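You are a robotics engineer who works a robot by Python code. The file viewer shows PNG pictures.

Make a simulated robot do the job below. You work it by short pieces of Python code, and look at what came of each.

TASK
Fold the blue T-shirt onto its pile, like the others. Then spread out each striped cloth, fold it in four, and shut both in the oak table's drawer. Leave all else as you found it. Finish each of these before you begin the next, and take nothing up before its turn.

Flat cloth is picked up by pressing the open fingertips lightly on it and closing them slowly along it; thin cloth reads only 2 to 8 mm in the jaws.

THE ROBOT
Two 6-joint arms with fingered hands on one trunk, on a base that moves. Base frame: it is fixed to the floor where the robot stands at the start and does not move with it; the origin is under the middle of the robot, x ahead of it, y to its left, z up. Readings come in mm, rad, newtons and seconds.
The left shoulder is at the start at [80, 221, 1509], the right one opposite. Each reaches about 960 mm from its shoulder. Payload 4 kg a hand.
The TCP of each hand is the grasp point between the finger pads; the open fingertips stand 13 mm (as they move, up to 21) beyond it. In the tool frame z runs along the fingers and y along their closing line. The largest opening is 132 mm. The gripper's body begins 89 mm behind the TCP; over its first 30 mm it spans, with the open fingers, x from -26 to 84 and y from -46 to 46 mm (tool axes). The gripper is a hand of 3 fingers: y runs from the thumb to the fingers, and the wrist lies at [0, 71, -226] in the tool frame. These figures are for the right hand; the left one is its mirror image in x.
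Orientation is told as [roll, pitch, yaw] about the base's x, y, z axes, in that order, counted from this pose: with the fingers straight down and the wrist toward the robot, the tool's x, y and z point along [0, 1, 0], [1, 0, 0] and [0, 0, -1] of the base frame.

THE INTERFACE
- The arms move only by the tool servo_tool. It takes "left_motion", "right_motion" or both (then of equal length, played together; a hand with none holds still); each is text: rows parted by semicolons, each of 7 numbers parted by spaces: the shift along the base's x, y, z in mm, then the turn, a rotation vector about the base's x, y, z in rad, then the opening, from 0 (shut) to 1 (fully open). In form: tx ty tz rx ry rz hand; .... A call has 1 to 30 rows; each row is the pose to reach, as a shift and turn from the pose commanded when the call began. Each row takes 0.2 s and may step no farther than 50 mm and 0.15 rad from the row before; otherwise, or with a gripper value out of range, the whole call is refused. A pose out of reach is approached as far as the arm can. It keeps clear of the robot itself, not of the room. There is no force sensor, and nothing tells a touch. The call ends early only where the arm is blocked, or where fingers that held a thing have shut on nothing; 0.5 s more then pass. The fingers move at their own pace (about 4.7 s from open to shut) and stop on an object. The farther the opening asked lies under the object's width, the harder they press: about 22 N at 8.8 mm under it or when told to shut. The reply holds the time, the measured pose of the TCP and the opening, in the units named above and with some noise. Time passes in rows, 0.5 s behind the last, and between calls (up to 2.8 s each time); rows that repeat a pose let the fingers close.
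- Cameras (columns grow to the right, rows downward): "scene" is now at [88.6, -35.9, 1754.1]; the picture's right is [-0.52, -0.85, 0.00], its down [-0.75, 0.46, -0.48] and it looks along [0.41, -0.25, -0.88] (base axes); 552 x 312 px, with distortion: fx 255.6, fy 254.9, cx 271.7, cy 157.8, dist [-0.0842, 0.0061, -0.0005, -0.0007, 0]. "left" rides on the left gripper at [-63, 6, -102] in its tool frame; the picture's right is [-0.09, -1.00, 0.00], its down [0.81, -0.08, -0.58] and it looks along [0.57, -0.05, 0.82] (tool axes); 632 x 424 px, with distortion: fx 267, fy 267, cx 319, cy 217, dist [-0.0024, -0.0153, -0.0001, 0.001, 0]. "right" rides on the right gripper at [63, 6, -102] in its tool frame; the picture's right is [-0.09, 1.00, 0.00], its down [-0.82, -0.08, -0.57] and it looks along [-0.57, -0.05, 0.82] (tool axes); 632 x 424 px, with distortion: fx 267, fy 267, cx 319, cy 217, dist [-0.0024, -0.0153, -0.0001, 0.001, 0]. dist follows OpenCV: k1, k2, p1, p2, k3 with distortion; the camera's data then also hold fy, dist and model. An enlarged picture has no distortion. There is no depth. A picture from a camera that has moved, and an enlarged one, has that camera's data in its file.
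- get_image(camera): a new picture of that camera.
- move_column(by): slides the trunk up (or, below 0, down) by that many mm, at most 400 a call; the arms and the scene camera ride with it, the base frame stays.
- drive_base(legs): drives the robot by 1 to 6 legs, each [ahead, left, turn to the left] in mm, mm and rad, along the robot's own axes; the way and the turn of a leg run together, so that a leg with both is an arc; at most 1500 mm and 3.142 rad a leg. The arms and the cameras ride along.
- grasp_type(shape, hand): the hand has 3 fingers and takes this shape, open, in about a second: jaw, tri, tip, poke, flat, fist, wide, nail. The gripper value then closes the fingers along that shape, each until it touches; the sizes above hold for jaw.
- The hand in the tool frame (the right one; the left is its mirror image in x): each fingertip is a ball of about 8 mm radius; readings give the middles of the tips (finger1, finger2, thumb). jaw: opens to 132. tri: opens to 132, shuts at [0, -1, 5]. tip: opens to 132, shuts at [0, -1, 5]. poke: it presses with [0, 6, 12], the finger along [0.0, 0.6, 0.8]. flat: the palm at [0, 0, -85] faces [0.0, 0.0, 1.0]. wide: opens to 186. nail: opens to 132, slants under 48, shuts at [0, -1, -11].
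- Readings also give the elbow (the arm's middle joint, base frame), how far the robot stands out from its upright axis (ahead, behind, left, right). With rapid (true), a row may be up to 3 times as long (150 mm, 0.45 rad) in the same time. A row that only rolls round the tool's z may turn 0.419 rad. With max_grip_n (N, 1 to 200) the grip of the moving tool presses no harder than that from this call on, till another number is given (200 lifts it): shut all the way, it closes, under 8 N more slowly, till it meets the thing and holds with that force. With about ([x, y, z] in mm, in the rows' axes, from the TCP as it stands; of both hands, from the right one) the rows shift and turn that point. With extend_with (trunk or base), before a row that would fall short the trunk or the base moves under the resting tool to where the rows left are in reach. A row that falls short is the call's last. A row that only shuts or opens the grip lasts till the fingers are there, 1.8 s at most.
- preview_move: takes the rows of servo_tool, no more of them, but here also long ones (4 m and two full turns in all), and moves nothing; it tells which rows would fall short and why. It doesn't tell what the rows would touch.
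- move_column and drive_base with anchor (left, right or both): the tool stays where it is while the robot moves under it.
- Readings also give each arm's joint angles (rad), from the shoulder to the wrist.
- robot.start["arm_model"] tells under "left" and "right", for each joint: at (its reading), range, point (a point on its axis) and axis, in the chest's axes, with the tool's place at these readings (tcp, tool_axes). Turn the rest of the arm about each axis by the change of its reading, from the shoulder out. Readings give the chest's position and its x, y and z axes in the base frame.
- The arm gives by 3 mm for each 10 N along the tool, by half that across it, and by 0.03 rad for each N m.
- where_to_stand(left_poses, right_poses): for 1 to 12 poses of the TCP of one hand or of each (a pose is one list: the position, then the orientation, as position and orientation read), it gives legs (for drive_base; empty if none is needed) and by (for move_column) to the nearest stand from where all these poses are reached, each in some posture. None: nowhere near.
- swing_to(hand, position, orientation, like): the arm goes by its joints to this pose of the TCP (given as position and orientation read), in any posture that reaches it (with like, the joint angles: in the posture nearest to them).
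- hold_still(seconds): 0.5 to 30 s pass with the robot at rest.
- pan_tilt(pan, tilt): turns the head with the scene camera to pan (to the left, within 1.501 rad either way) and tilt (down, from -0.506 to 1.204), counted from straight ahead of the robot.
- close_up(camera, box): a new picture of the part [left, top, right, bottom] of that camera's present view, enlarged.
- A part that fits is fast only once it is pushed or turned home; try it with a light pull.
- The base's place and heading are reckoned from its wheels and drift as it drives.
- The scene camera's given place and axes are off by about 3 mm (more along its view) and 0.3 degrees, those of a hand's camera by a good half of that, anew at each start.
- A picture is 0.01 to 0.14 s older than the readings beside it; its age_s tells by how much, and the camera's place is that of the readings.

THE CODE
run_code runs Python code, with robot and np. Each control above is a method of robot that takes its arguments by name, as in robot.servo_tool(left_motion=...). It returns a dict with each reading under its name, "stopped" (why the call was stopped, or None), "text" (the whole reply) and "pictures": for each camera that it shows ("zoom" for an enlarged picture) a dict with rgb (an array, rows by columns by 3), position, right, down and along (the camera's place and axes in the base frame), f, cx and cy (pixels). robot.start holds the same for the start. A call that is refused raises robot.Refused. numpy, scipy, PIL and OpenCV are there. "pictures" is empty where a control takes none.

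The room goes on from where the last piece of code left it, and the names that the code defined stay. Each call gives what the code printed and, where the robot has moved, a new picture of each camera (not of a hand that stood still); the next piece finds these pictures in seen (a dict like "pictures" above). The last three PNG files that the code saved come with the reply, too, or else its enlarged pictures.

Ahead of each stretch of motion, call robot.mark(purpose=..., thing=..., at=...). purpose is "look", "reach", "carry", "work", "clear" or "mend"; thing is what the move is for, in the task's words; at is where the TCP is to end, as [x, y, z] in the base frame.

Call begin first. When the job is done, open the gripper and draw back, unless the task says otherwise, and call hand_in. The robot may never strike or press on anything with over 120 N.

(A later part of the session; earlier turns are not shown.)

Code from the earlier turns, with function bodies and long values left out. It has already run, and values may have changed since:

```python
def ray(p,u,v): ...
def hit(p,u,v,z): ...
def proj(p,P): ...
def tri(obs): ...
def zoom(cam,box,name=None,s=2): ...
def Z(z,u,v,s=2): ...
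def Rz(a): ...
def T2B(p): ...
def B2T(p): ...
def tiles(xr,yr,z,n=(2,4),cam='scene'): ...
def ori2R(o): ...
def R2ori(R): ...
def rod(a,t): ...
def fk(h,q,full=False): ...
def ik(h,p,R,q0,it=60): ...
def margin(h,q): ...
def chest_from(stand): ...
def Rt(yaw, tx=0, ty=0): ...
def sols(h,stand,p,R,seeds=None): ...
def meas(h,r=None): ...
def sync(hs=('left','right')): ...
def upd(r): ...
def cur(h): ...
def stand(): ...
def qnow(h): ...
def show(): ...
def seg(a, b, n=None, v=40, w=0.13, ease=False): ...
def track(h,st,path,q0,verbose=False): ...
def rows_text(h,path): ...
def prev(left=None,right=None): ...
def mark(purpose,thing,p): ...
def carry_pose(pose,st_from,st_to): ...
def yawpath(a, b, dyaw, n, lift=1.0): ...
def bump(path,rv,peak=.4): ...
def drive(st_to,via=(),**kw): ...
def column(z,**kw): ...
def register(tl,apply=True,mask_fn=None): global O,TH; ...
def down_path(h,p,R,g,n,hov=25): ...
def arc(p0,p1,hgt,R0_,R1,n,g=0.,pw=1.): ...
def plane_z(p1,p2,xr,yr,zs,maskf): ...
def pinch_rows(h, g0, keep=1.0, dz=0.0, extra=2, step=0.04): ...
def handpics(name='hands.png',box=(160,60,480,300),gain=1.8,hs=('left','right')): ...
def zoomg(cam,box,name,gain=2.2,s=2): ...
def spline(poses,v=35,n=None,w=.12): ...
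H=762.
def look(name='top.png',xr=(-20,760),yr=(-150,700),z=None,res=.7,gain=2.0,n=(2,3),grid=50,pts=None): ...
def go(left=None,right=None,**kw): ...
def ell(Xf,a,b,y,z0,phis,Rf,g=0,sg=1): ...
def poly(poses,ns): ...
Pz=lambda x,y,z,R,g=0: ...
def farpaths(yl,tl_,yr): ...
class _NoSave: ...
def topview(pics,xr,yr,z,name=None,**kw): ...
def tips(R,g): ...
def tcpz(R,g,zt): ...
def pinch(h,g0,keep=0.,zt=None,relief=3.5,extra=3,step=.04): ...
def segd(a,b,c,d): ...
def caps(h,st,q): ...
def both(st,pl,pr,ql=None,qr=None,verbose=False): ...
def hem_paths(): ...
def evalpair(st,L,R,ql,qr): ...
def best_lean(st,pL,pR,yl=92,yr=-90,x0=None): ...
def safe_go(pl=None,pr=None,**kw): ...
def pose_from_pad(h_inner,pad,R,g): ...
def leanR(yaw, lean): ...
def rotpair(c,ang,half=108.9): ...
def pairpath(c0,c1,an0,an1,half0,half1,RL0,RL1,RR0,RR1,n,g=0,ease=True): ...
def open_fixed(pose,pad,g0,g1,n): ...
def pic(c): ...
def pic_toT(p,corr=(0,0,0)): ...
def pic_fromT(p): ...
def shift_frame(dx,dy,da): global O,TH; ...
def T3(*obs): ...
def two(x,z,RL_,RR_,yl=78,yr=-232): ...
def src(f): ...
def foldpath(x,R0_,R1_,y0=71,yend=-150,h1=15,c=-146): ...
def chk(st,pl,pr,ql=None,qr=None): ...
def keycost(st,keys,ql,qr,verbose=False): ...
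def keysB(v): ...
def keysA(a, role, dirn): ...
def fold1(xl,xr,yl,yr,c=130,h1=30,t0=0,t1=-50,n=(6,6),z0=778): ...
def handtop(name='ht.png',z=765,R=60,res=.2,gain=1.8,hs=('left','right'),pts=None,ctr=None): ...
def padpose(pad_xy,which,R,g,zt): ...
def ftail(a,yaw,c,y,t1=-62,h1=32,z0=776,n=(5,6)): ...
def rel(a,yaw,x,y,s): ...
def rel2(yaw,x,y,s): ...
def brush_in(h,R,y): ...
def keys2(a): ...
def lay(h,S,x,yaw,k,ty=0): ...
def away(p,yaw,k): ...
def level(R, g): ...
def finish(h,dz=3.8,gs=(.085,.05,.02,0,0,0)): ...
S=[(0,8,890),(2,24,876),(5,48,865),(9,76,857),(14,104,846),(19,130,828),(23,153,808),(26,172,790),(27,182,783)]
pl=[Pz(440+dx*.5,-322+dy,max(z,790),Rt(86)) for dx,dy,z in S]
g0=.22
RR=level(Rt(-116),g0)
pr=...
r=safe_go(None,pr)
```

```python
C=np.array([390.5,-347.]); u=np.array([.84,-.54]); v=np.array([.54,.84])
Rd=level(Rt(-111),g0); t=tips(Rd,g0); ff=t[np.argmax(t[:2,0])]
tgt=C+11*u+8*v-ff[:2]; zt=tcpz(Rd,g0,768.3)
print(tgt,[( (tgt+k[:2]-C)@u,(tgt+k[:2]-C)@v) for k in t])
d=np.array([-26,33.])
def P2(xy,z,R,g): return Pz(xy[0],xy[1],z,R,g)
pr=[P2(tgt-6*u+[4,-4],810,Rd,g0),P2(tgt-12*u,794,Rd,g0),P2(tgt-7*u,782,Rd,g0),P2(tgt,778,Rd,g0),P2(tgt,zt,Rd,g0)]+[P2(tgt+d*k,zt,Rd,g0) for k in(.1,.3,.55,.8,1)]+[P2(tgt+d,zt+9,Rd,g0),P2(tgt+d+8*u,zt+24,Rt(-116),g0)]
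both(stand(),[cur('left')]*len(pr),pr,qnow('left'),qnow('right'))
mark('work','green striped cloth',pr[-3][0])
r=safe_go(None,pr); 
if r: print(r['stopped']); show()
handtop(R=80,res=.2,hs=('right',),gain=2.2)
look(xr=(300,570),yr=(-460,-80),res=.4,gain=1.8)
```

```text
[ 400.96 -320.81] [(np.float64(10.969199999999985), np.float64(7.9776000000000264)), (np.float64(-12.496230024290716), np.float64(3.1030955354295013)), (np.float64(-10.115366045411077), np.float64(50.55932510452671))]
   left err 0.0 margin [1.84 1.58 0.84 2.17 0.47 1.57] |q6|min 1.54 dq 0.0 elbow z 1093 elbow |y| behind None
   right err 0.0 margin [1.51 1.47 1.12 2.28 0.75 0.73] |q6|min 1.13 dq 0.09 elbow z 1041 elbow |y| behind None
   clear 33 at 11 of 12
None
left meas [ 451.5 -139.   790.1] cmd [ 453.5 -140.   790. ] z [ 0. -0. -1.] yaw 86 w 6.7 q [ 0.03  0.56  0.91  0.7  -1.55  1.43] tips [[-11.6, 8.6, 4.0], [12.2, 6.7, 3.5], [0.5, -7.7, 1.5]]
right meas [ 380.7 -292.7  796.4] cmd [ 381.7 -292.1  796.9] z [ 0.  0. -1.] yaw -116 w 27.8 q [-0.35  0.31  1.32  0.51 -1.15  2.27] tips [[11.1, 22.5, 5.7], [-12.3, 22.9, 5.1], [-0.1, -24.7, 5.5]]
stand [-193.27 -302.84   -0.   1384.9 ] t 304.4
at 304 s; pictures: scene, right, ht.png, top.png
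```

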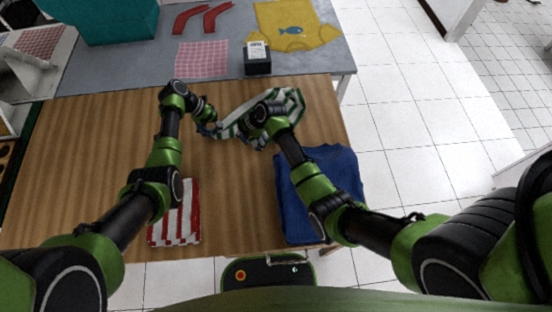

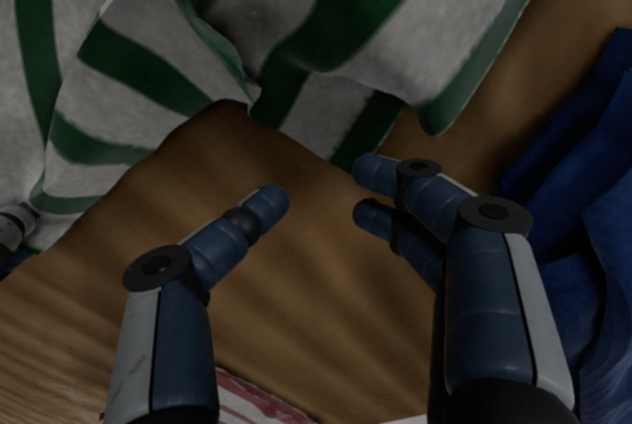

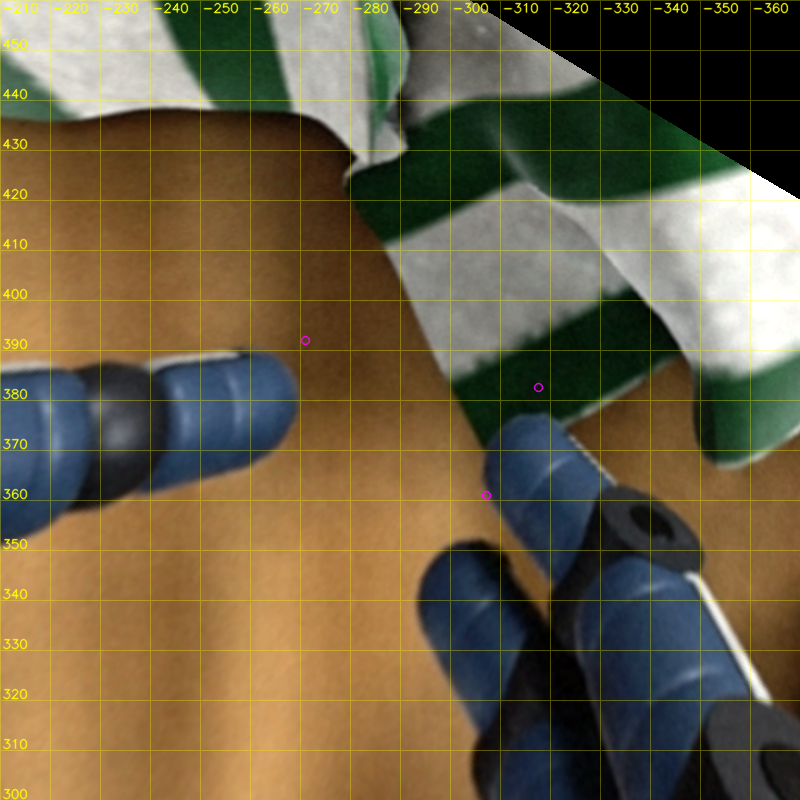

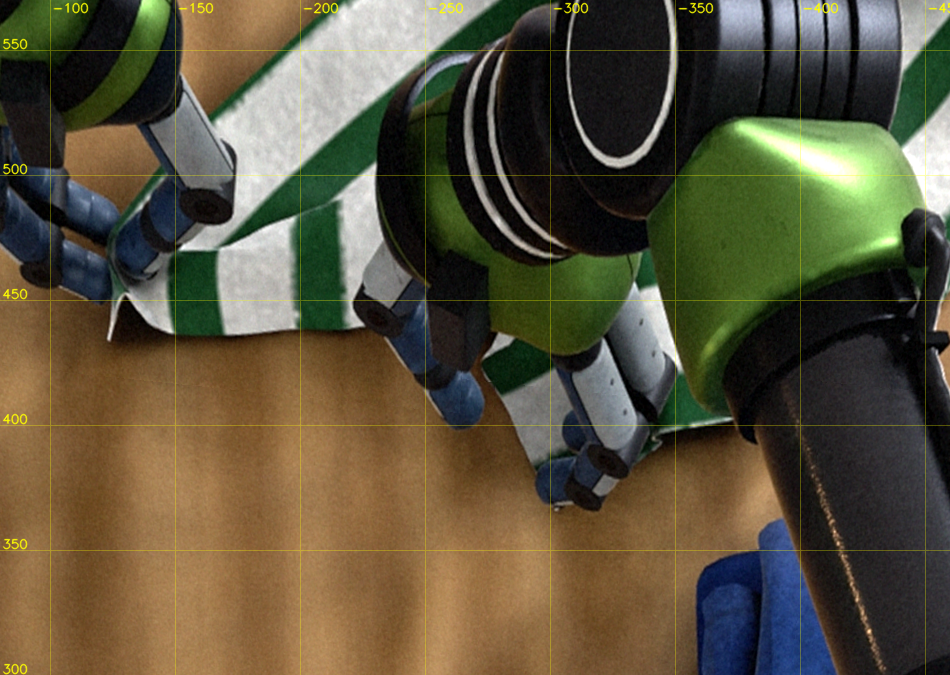

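```python
C=np.array([367,-309.]); u=np.array([.47,-.88]); v=np.array([.89,.46])
RR=level(Rt(-146),g0); t=tips(RR,g0); tg=C+19.5*u+29.5*v; zr=tcpz(RR,g0,767.0)
print([(round((tg+k[:2]-C)@u),round((tg+k[:2]-C)@v)) for k in t])
pr=[P2(np.array([384,-292]),797,Rt(-123),g0),P2(np.array([389,-295]),796,Rt(-131),g0),P2(tg-12*u,792,Rt(-139),g0),P2(tg-7*u,785,RR,g0),P2(tg-1*u,779,RR,g0),P2(tg,zr,RR,g0)]
both(stand(),[cur('left')]*len(pr),pr,qnow('left'),qnow('right'))
mark('reach','green striped cloth',pr[-1][0])
r=safe_go(None,pr)
if r:
    print(r['stopped']); show()
    PR=pinch('right',g0,keep=-1,relief=4)
    r=go(None,PR[:3],max_grip_n=16); show()
    handpics(box=(160,60,480,300),gain=2.6,hs=('right',))
```

```text
[(34, 9), (10, 6), (17, 53)]
   left err 0.0 margin [1.84 1.58 0.83 2.17 0.47 1.57] |q6|min 1.54 dq 0.0 elbow z 1093 elbow |y| behind None
   right err 0.0 margin [1.49 1.45 1.2  2.41 0.92 0.14] |q6|min 0.9 dq 0.16 elbow z 1039 elbow |y| behind None
   clear 31 at 0 of 6
None
left meas [ 451.  -138.7  790.4] cmd [ 453.5 -140.   790. ] z [ 0. -0. -1.] yaw 86 w 6.7 q [ 0.03  0.56  0.9   0.7  -1.55  1.43] tips [[-11.6, 8.6, 4.0], [12.2, 6.7, 3.5], [0.5, -7.7, 1.5]]
right meas [ 402.7 -311.8  775.3] cmd [ 402.4 -312.6  771.6] z [-0.01 -0.01 -1.  ] yaw -146 w 28.9 q [-0.36  0.31  1.26  0.18 -0.91  2.85] tips [[11.1, 22.5, 5.7], [-12.3, 22.9, 5.1], [0.7, -20.8, 3.7]]
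stand [-194.61 -302.4    -0.   1385.1 ] t 306.1
left meas [ 451.7 -139.   790.2] cmd [ 453.5 -140.   790. ] z [ 0. -0. -1.] yaw 86 w 6.7 q [ 0.03  0.56  0.91  0.7  -1.55  1.43] tips [[-11.6, 8.6, 4.0], [12.2, 6.7, 3.5], [0.5, -7.7, 1.5]]
right meas [ 395.5 -317.3  772.5] cmd [ 396.4 -316.6  771.9] z [-0.02 -0.02 -1.  ] yaw -146 w 12.2 q [-0.36  0.29  1.29  0.18 -0.92  2.85] tips [[11.8, 8.0, 3.2], [-12.0, 8.5, 2.3], [0.0, -7.0, 0.2]]
stand [-193.21 -302.71   -0.   1384.9 ] t 307.4
at 307 s; pictures: scene, right, hands.png
```

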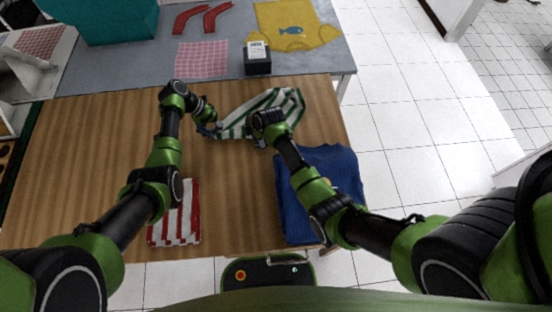

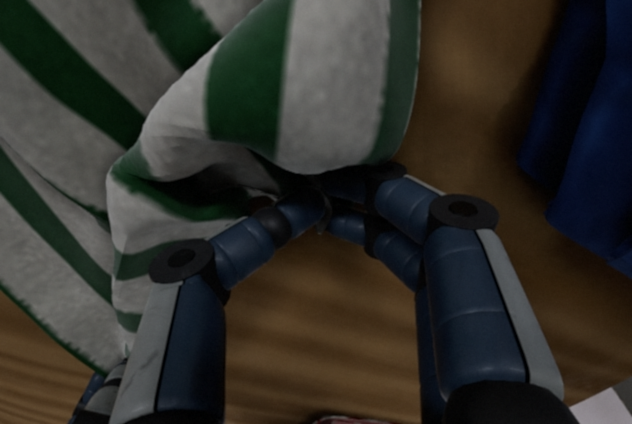

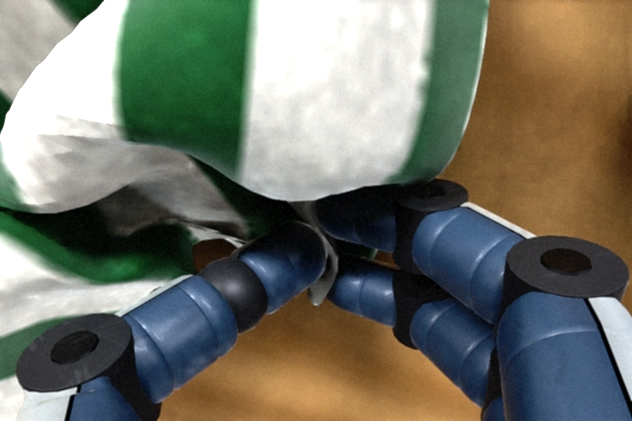

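```python
r=go(None,finish('right'),max_grip_n=16); print(r['stopped']); show()
mark('work','green striped cloth',(500,-130,1215))
a,b=cur('left'),cur('right')
RLh,RRh=Rt(98,0,-16),Rt(-98,0,-16)
pl=spline([a,Pz(458,-138,850,Rt(90,0,-3)),Pz(490,-130,1022,RLh)],n=10); pr=spline([b,Pz(420,-335,850,Rt(-128,0,-3)),Pz(490,-380,1022,RRh)],n=10)
both(stand(),pl,pr,qnow('left'),qnow('right'))
r=safe_go(pl,pr); print(r['stopped']); show()
zg=zoomg('scene',(190,70,350,175),'a.png',gain=1.8)
```

```text
None
left meas [ 451.7 -139.   790.1] cmd [ 453.5 -140.   790. ] z [ 0. -0. -1.] yaw 86 w 6.7 q [ 0.03  0.56  0.91  0.7  -1.55  1.43] tips [[-11.6, 8.6, 4.0], [12.2, 6.7, 3.5], [0.5, -7.7, 1.5]]
right meas [ 395.1 -317.6  775.5] cmd [ 396.4 -316.6  775.7] z [-0.02 -0.02 -1.  ] yaw -146 w 5.2 q [-0.36  0.29  1.3   0.18 -0.93  2.85] tips [[12.0, 7.2, 3.2], [-11.1, 6.9, 4.4], [0.9, -6.5, 0.4]]
stand [-193.21 -302.71   -0.   1384.9 ] t 309.1
   left err 0.0 margin [1.82 1.62 0.96 2.15 0.28 1.16] |q6|min 1.58 dq 0.11 elbow z 1072 elbow |y| behind None
   right err 0.0 margin [1.54 1.45 0.99 2.23 0.38 0.3 ] |q6|min 0.99 dq 0.12 elbow z 1038 elbow |y| behind None
   clear 61 at 0 of 10
None
left meas [ 488.2 -130.3 1023.4] cmd [ 490. -130. 1022.] z [ 0.28 -0.01 -0.96] yaw 97 w 6.7 q [ 0.05  0.53  1.63  0.72 -1.74  1.84] tips [[-11.6, 8.6, 4.0], [12.1, 6.3, 3.0], [-0.9, -8.9, 2.3]]
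right meas [ 488.9 -379.2 1022.7] cmd [ 490. -380. 1022.] z [ 0.28  0.01 -0.96] yaw -97 w 4.4 q [-0.14  0.55  1.59  0.64 -1.63  1.95] tips [[11.8, 5.9, 3.0], [-11.1, 6.9, 4.4], [-0.1, -6.4, 1.8]]
stand [-192.6  -302.91   -0.   1384.9 ] t 311.7
at 312 s; pictures: scene, right, left, a.png
```

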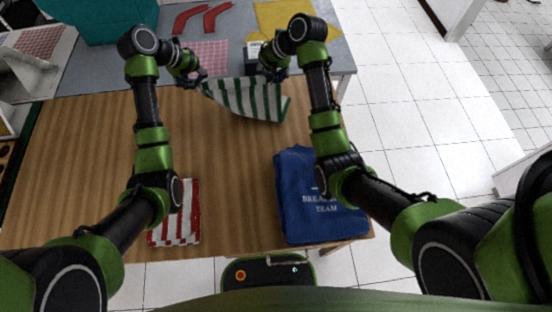

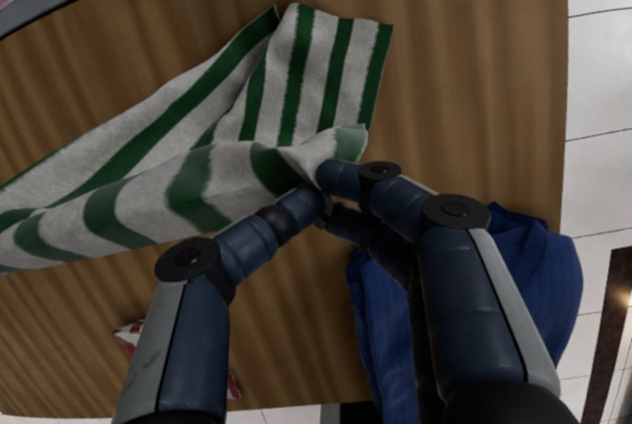

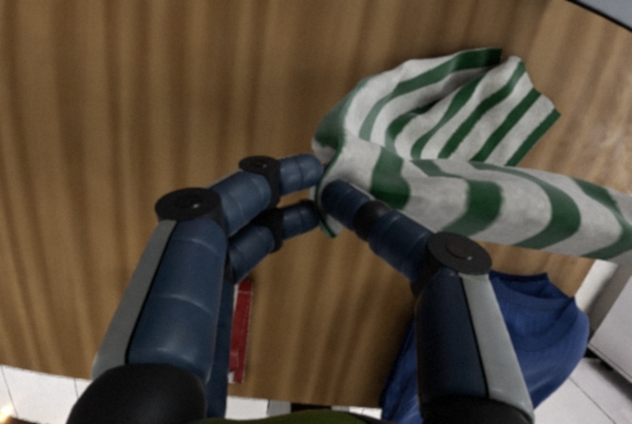

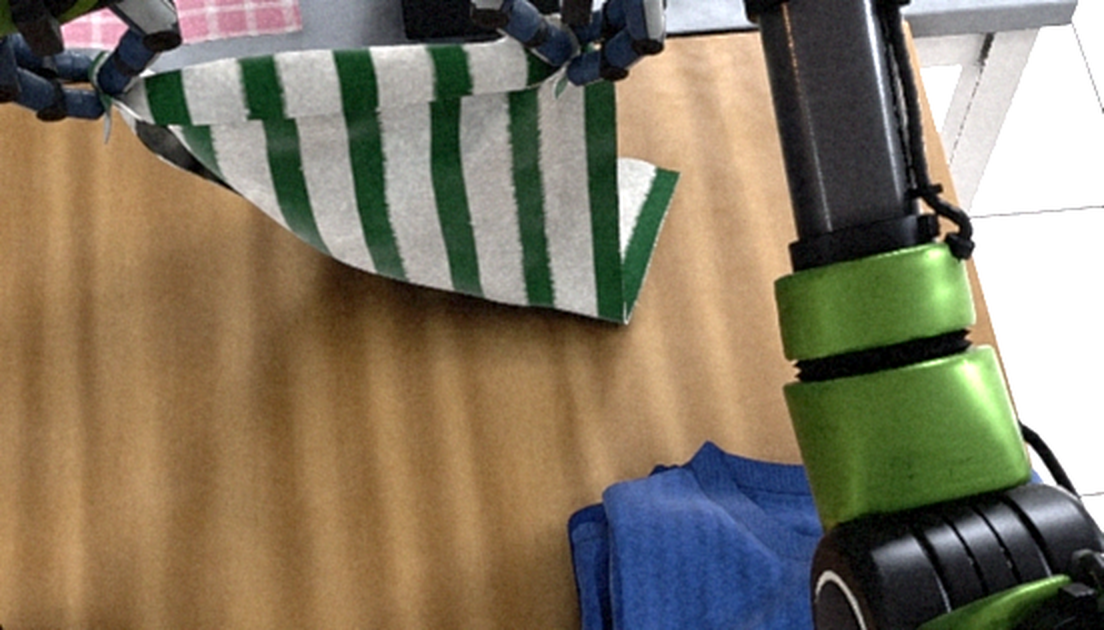

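```python
mark('carry','green striped cloth',(450,430,1219))
r=column(1581); print(r['stopped']); show()
zg=zoomg('scene',(190,70,350,175),'a.png',gain=1.8)
r=drive((-233,285,0)); print(r['stopped']); show()
tl=tiles((-50,760),(-700,720),H,(3,4)); register(tl,False)
zg=zoomg('scene',(170,60,370,190),'b.png',gain=1.8)
```

```text
None
left meas [ 488.6 -130.  1218.8] cmd [ 488.6 -130.  1218.8] z [ 0.28 -0.01 -0.96] yaw 97 w 6.7 q [ 0.05  0.53  1.63  0.72 -1.74  1.84] tips [[-11.6, 8.6, 4.0], [12.1, 6.3, 3.0], [-0.9, -8.9, 2.3]]
right meas [ 489.3 -379.6 1217.8] cmd [ 489.3 -379.6 1217.8] z [ 0.28  0.01 -0.96] yaw -97 w 4.4 q [-0.14  0.55  1.59  0.64 -1.63  1.95] tips [[11.8, 5.9, 3.0], [-11.1, 6.9, 4.4], [-0.1, -6.4, 1.8]]
stand [-191.65 -302.87   -0.   1580.7 ] t 314.9
legs [[-42.467, 587.786, 0.004]]
None
left meas [ 441.7  458.9 1219.5] cmd [ 441.7  458.9 1219.5] z [ 0.28 -0.   -0.96] yaw 98 w 6.7 q [ 0.05  0.53  1.63  0.72 -1.74  1.84] tips [[-11.6, 8.6, 4.0], [12.1, 6.3, 3.0], [-0.9, -8.9, 2.3]]
right meas [ 445.   209.8 1219.1] cmd [ 445.   209.8 1219.1] z [ 0.28  0.01 -0.96] yaw -97 w 4.4 q [-0.14  0.55  1.59  0.64 -1.63  1.95] tips [[11.8, 5.9, 3.0], [-11.1, 6.9, 4.4], [-0.1, -6.4, 1.8]]
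stand [-237.17  280.54    0.   1580.7 ] t 319.3
reg [1.1687, -0.0246, 0.0012] 92 82 46 med [np.float64(0.1), np.float64(-3.5), np.float64(2.1)] 1.7
at 321 s; pictures: scene, right, left, a.png, b.png
```

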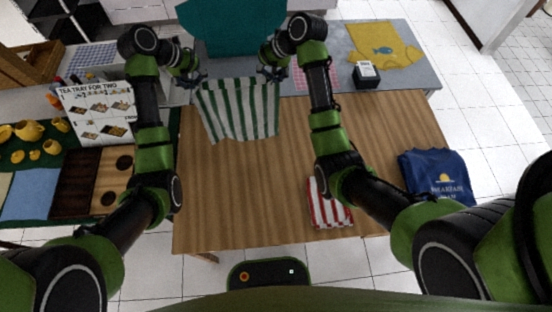

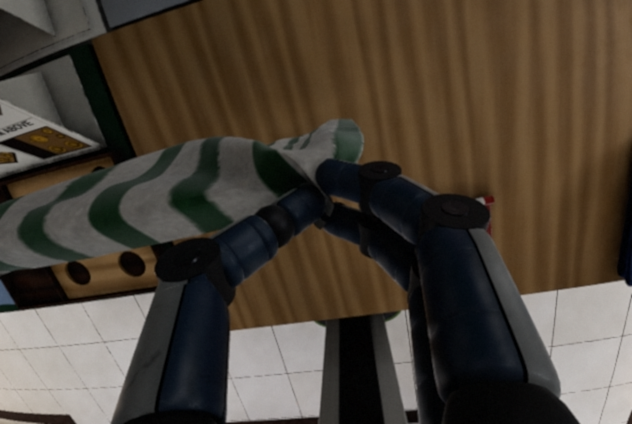

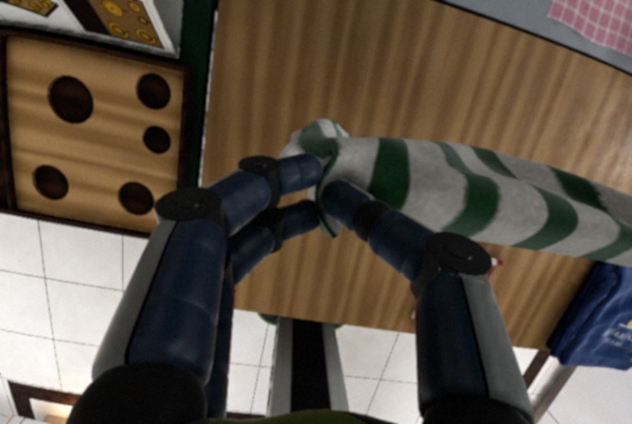

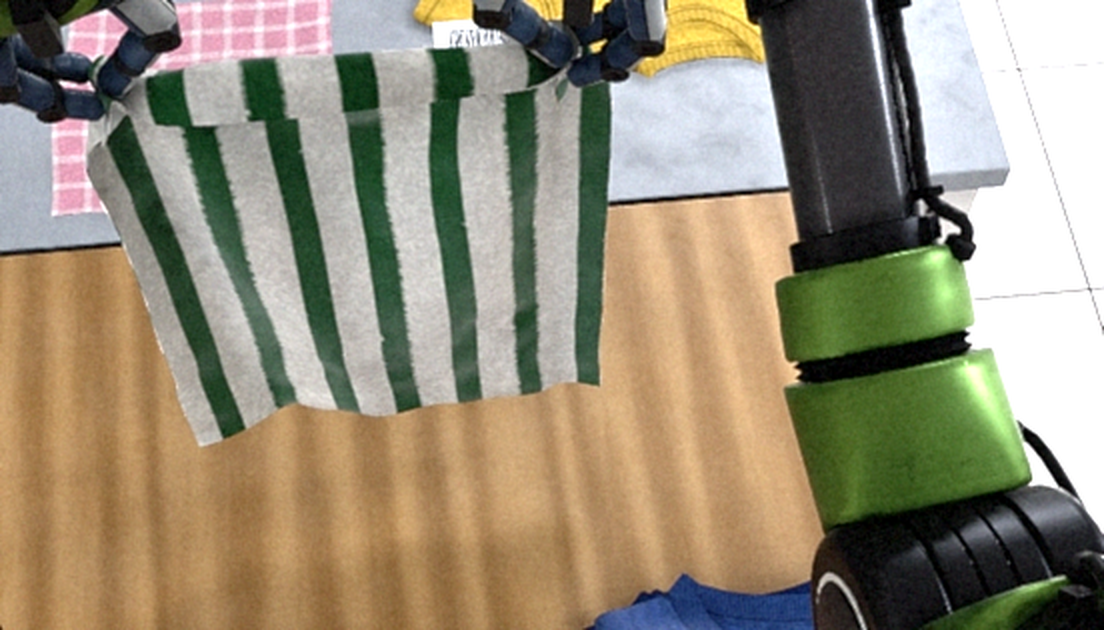

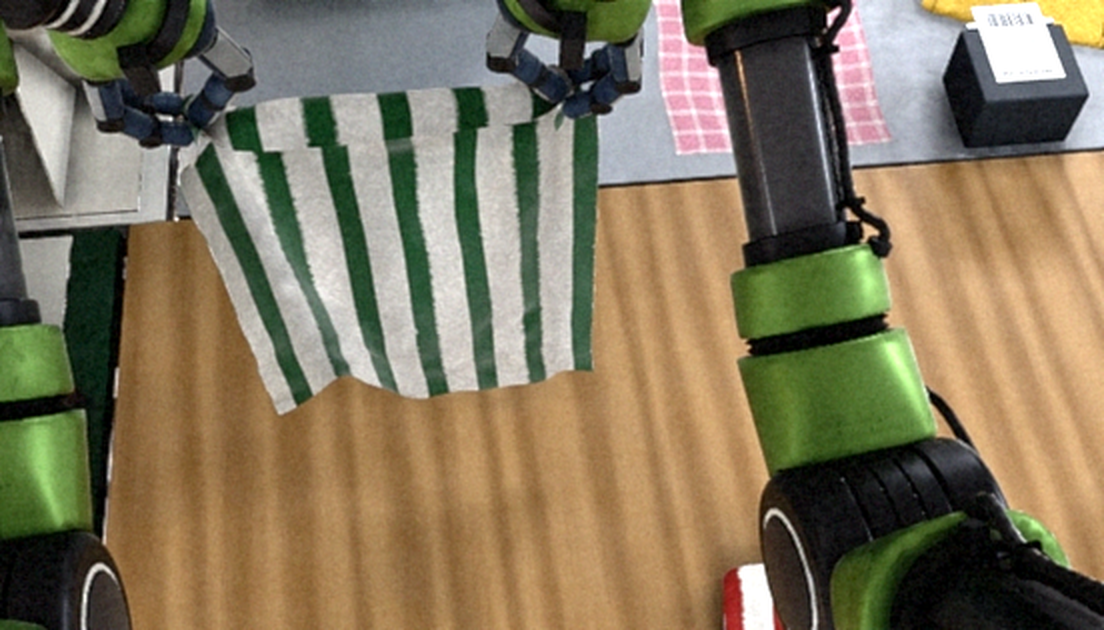

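```python
for nm,(u,v) in [('BL',(280,414)),('wave',(345,376)),('mid',(420,398)),('g5',(490,388)),('BR',(592,370))]:
    o,d=ray(*Z(zg,u,v)); o2=B2T(o); d2=B2T(o+d)-o2
    print(nm,[ (o2+d2*(X-o2[0])/d2[0]).round().tolist() for X in(430,455,480)])
YC=305
def laypath(S,yc,half=125):
    return [Pz(x,yc+half,z,Rt(yw,0,t)) for x,z,t,yw in S],[Pz(x,yc-half,z,Rt(-yw,0,t)) for x,z,t,yw in S]
K=[(560,1215,-22,97),(545,1195,-22,97),(505,1172,-21,97),(460,1150,-20,97),(420,1118,-20,96),(250,945,-14,94),(90,783,0,90)]
kl,kr=laypath(K,YC)
pl=spline([cur('left')]+kl,v=32); pr=spline([cur('right')]+kr,n=len(pl)); print(len(pl))
both(stand(),pl,pr,qnow('left'),qnow('right'))
```

```text
BL [[430.0, 478.0, 857.0], [455.0, 487.0, 815.0], [480.0, 495.0, 773.0]]
wave [[430.0, 409.0, 914.0], [455.0, 415.0, 874.0], [480.0, 421.0, 834.0]]
mid [[430.0, 348.0, 865.0], [455.0, 351.0, 824.0], [480.0, 354.0, 782.0]]
g5 [[430.0, 283.0, 873.0], [455.0, 283.0, 832.0], [480.0, 284.0, 790.0]]
BR [[430.0, 189.0, 890.0], [455.0, 186.0, 849.0], [480.0, 182.0, 809.0]]
26
   left err 0.0 margin [1.85 0.96 0.9  2.1  0.38 1.23] |q6|min 1.19 dq 0.16 elbow z 1204 elbow |y| behind None
   right err 0.0 margin [1.68 0.97 0.9  2.06 0.46 1.15] |q6|min 1.08 dq 0.16 elbow z 1204 elbow |y| behind None
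   clear 110 at 25 of 26
at 321 s; pictures: none, as the robot has not moved
```

```python
mark('work','green striped cloth',(80,430,780))
K=[(520,1218,-20,97),(570,1210,-24,97),(566,1196,-24,97),(540,1186,-23,97),(500,1174,-22,97),(460,1158,-21,97),(420,1128,-20,96),(385,1092,-19,96)]
kl,kr=laypath(K,YC)
kl[0]=Pz(520,442,1218,kl[0][1]); kr[0]=Pz(520,192,1218,kr[0][1])
pl=poly([cur('left')]+kl,[3,3,2,2,2,2,2,2]); pr=poly([cur('right')]+kr,[3,3,2,2,2,2,2,2])
both(stand(),pl,pr,qnow('left'),qnow('right'))
r=safe_go(pl,pr); print(r['stopped']); show()
zg=zoomg('scene',(170,60,370,190),'b.png',gain=1.8)
handpics(box=(0,0,632,300),gain=2)
```

```text
left err 0.0 margin [1.83 1.37 0.91 2.15 0.33 1.2 ] |q6|min 1.39 dq 0.11 elbow z 1227 elbow |y| behind None
   right err 0.0 margin [1.75 1.37 0.91 2.19 0.42 1.1 ] |q6|min 1.34 dq 0.1 elbow z 1228 elbow |y| behind None
   clear 110 at 0 of 18
None
left meas [ 385.2  427.3 1093.8] cmd [ 385.  430. 1092.] z [ 0.33 -0.   -0.94] yaw 96 w 6.7 q [-0.01  0.25  1.66  0.7  -1.5   1.66] tips [[-11.6, 8.6, 4.0], [12.1, 6.3, 3.0], [-0.9, -8.9, 2.3]]
right meas [ 385.7  179.7 1093.8] cmd [ 385.  180. 1092.] z [ 0.33  0.   -0.94] yaw -95 w 4.4 q [-0.1   0.25  1.66  0.65 -1.45  1.73] tips [[11.8, 5.9, 3.0], [-11.1, 6.9, 4.4], [-0.1, -6.4, 1.8]]
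stand [-238.53  279.05    0.   1580.7 ] t 324.8
at 325 s; pictures: scene, right, left, b.png, hands.png
```

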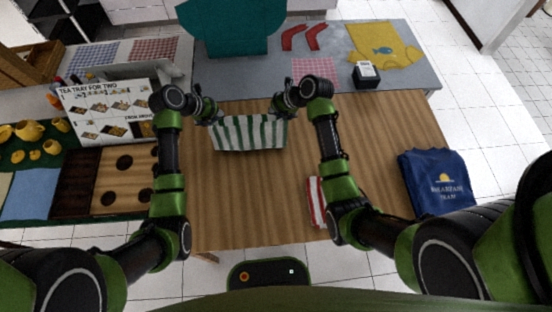

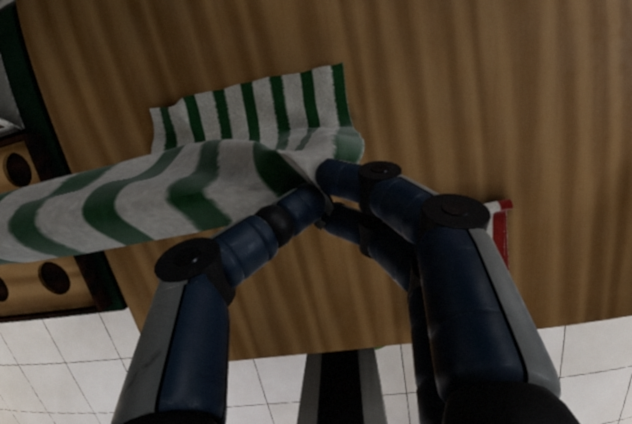

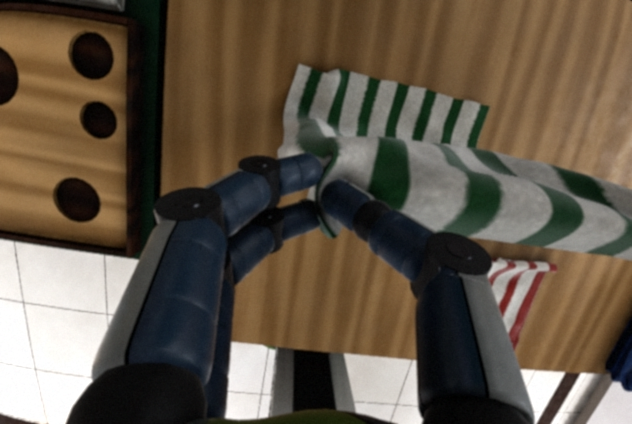

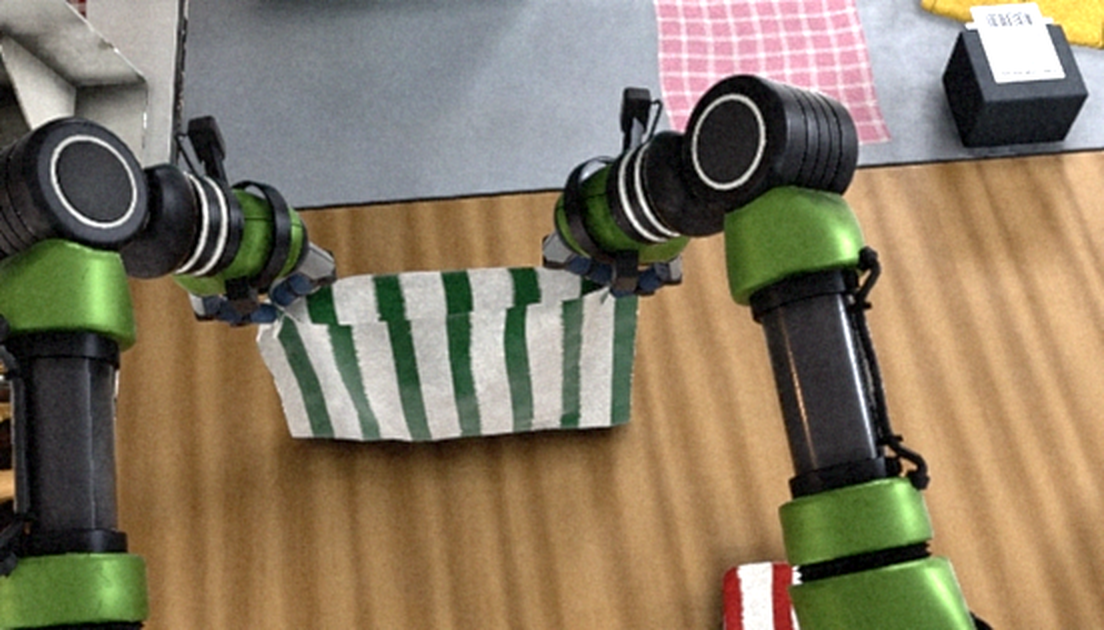

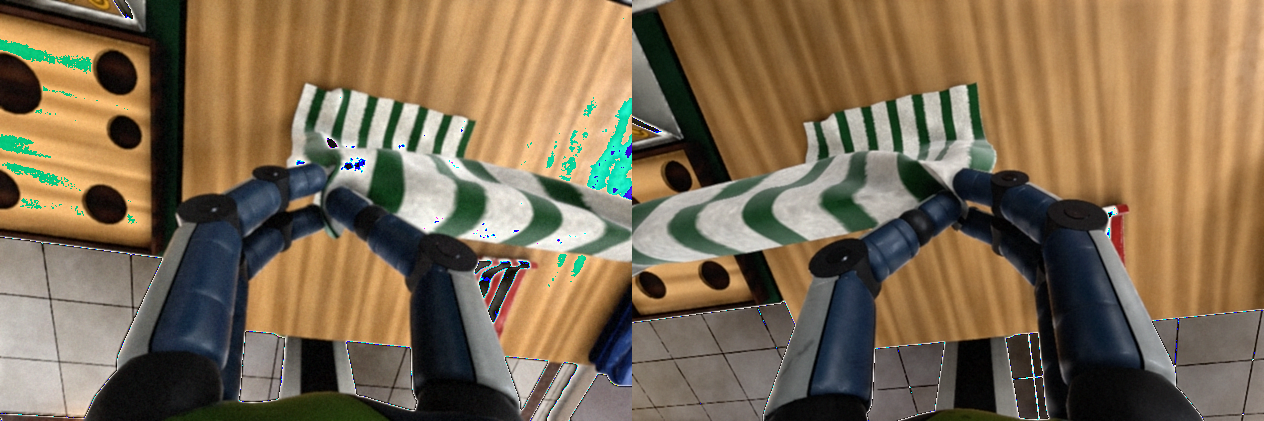

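```python
K=[(255,960,-13,94),(130,833,-3,91),(100,808,2,90),(78,791,6,90),(70,781,6,90)]
kl,kr=laypath(K,YC,half=126)
pl=poly([cur('left')]+kl,[5,5,2,2,1]); pr=poly([cur('right')]+kr,[5,5,2,2,1])
both(stand(),pl,pr,qnow('left'),qnow('right'))
r=safe_go(pl,pr); print(r['stopped']); show()
look(xr=(0,560),yr=(60,560),res=.55,gain=1.8)
handpics(box=(100,60,540,330),gain=1.9)
```

```text
left err 0.0 margin [1.86 0.96 0.89 2.12 0.52 1.37] |q6|min 1.27 dq 0.07 elbow z 1204 elbow |y| behind None
   right err 0.0 margin [1.68 0.97 0.89 2.07 0.59 1.29] |q6|min 1.15 dq 0.06 elbow z 1204 elbow |y| behind None
   clear 111 at 0 of 15
None
left meas [ 70.2 428.5 782.8] cmd [ 70. 431. 781.] z [-0.1 -0.  -1. ] yaw 90 w 6.7 q [-0.01 -0.17  1.24  0.74 -1.26  1.31] tips [[-11.6, 8.3, 4.1], [12.1, 6.3, 3.0], [-0.9, -8.9, 2.3]]
right meas [ 70.8 178.9 782.1] cmd [ 70. 179. 781.] z [-0.1  0.  -1. ] yaw -90 w 4.4 q [-0.18 -0.16  1.23  0.79 -1.15  1.43] tips [[11.8, 5.9, 3.0], [-11.1, 6.9, 4.4], [-0.2, -8.0, 1.8]]
stand [-241.    279.07    0.   1580.7 ] t 329.5
at 329 s; pictures: scene, right, left, top.png, hands.png
```

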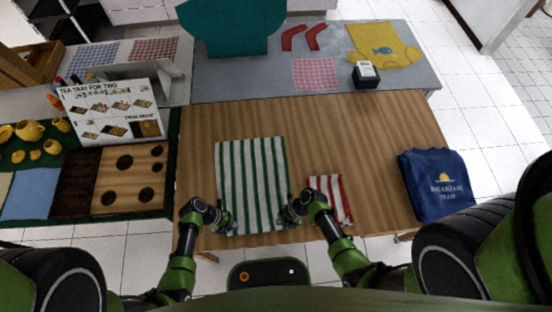

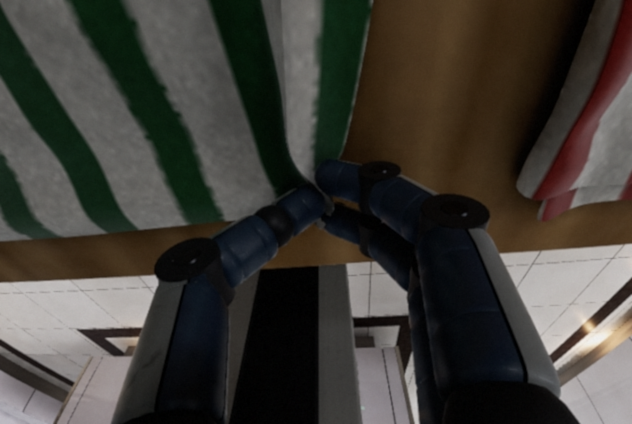

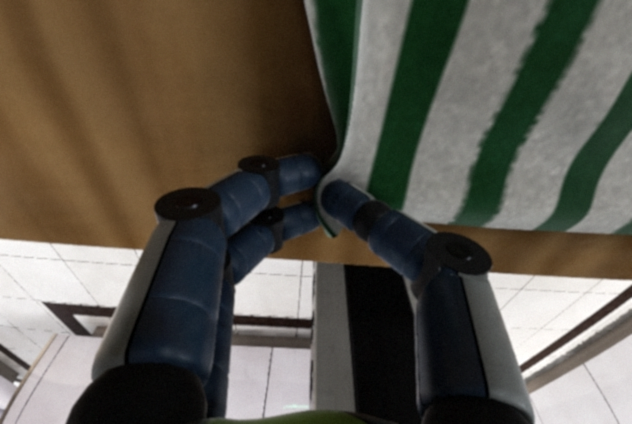

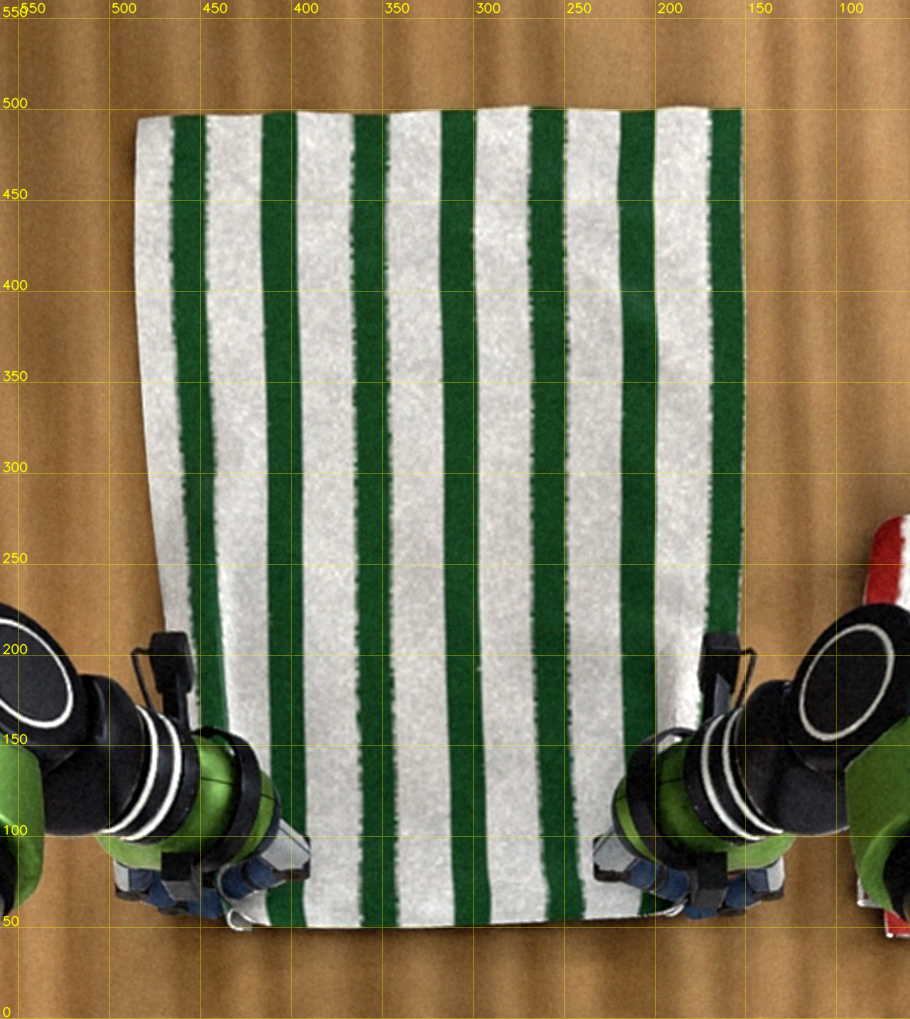

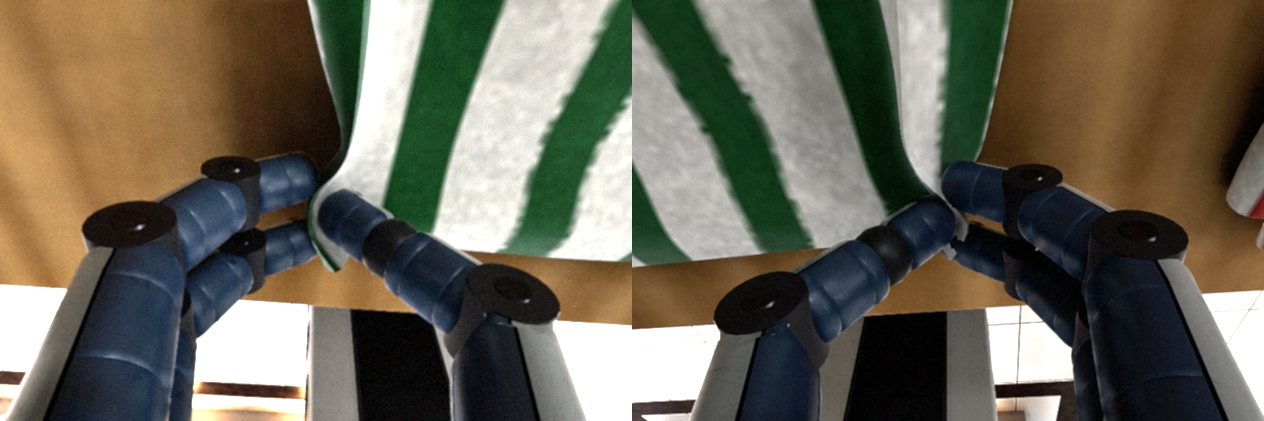

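```python
a,b=cur('left'),cur('right')
ol=open_fixed(a,'thumb',0,.24,6); or_=open_fixed(b,'thumb',0,.24,6)
ol=[(p+[0,0,1.2*i],R,g) for i,(p,R,g) in enumerate(ol)]; or_=[(p+[0,0,1.2*i],R,g) for i,(p,R,g) in enumerate(or_)]
ul=[Pz(70,450,805,Rt(90,0,4),.24),Pz(80,452,835,Rt(90,0,0),.24),Pz(110,452,868,Rt(90),.24),Pz(150,450,892,Rt(90),.24),Pz(192,448,905,Rt(90),.24),Pz(235,446,910,Rt(90),.24)]
ur=[(np.array([p[0],610-p[1]+(i*2.5),p[2]]),Rt(-90,0,4 if i==0 else 0),g) for i,(p,R,g) in enumerate(ul)]
both(stand(),ol+ul,or_+ur,qnow('left'),qnow('right'))
mark('clear','green striped cloth',ul[-1][0])
r=safe_go(ol+ul,or_+ur); print(r['stopped']); show()
look(xr=(0,560),yr=(60,560),res=.55,gain=1.8)
handpics(box=(0,0,632,424),gain=1.9)
```

```text
left err 0.0 margin [1.78 0.88 0.99 2.13 0.49 1.53] |q6|min 1.27 dq 0.15 elbow z 1204 elbow |y| behind None
   right err 0.0 margin [1.69 0.87 0.99 2.08 0.59 1.41] |q6|min 1.16 dq 0.15 elbow z 1205 elbow |y| behind None
   clear 117 at 0 of 12
None
left meas [236.9 443.9 909. ] cmd [235. 446. 910.] z [-0. -0. -1.] yaw 90 w 31.1 q [ 0.03  0.07  1.4   0.7  -1.51  1.48] tips [[-12.1, 22.9, 4.3], [12.5, 23.7, 5.5], [-0.1, -24.9, 4.3]]
right meas [236.  176.1 909.7] cmd [235.  176.5 910. ] z [ 0.  0. -1.] yaw -90 w 30.7 q [-0.11  0.06  1.41  0.7  -1.41  1.59] tips [[12.1, 23.6, 4.8], [-11.5, 23.6, 4.4], [-0.9, -23.6, 3.7]]
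stand [-239.38  279.04    0.   1580.7 ] t 333.2
at 333 s; pictures: scene, right, left, top.png, hands.png
```

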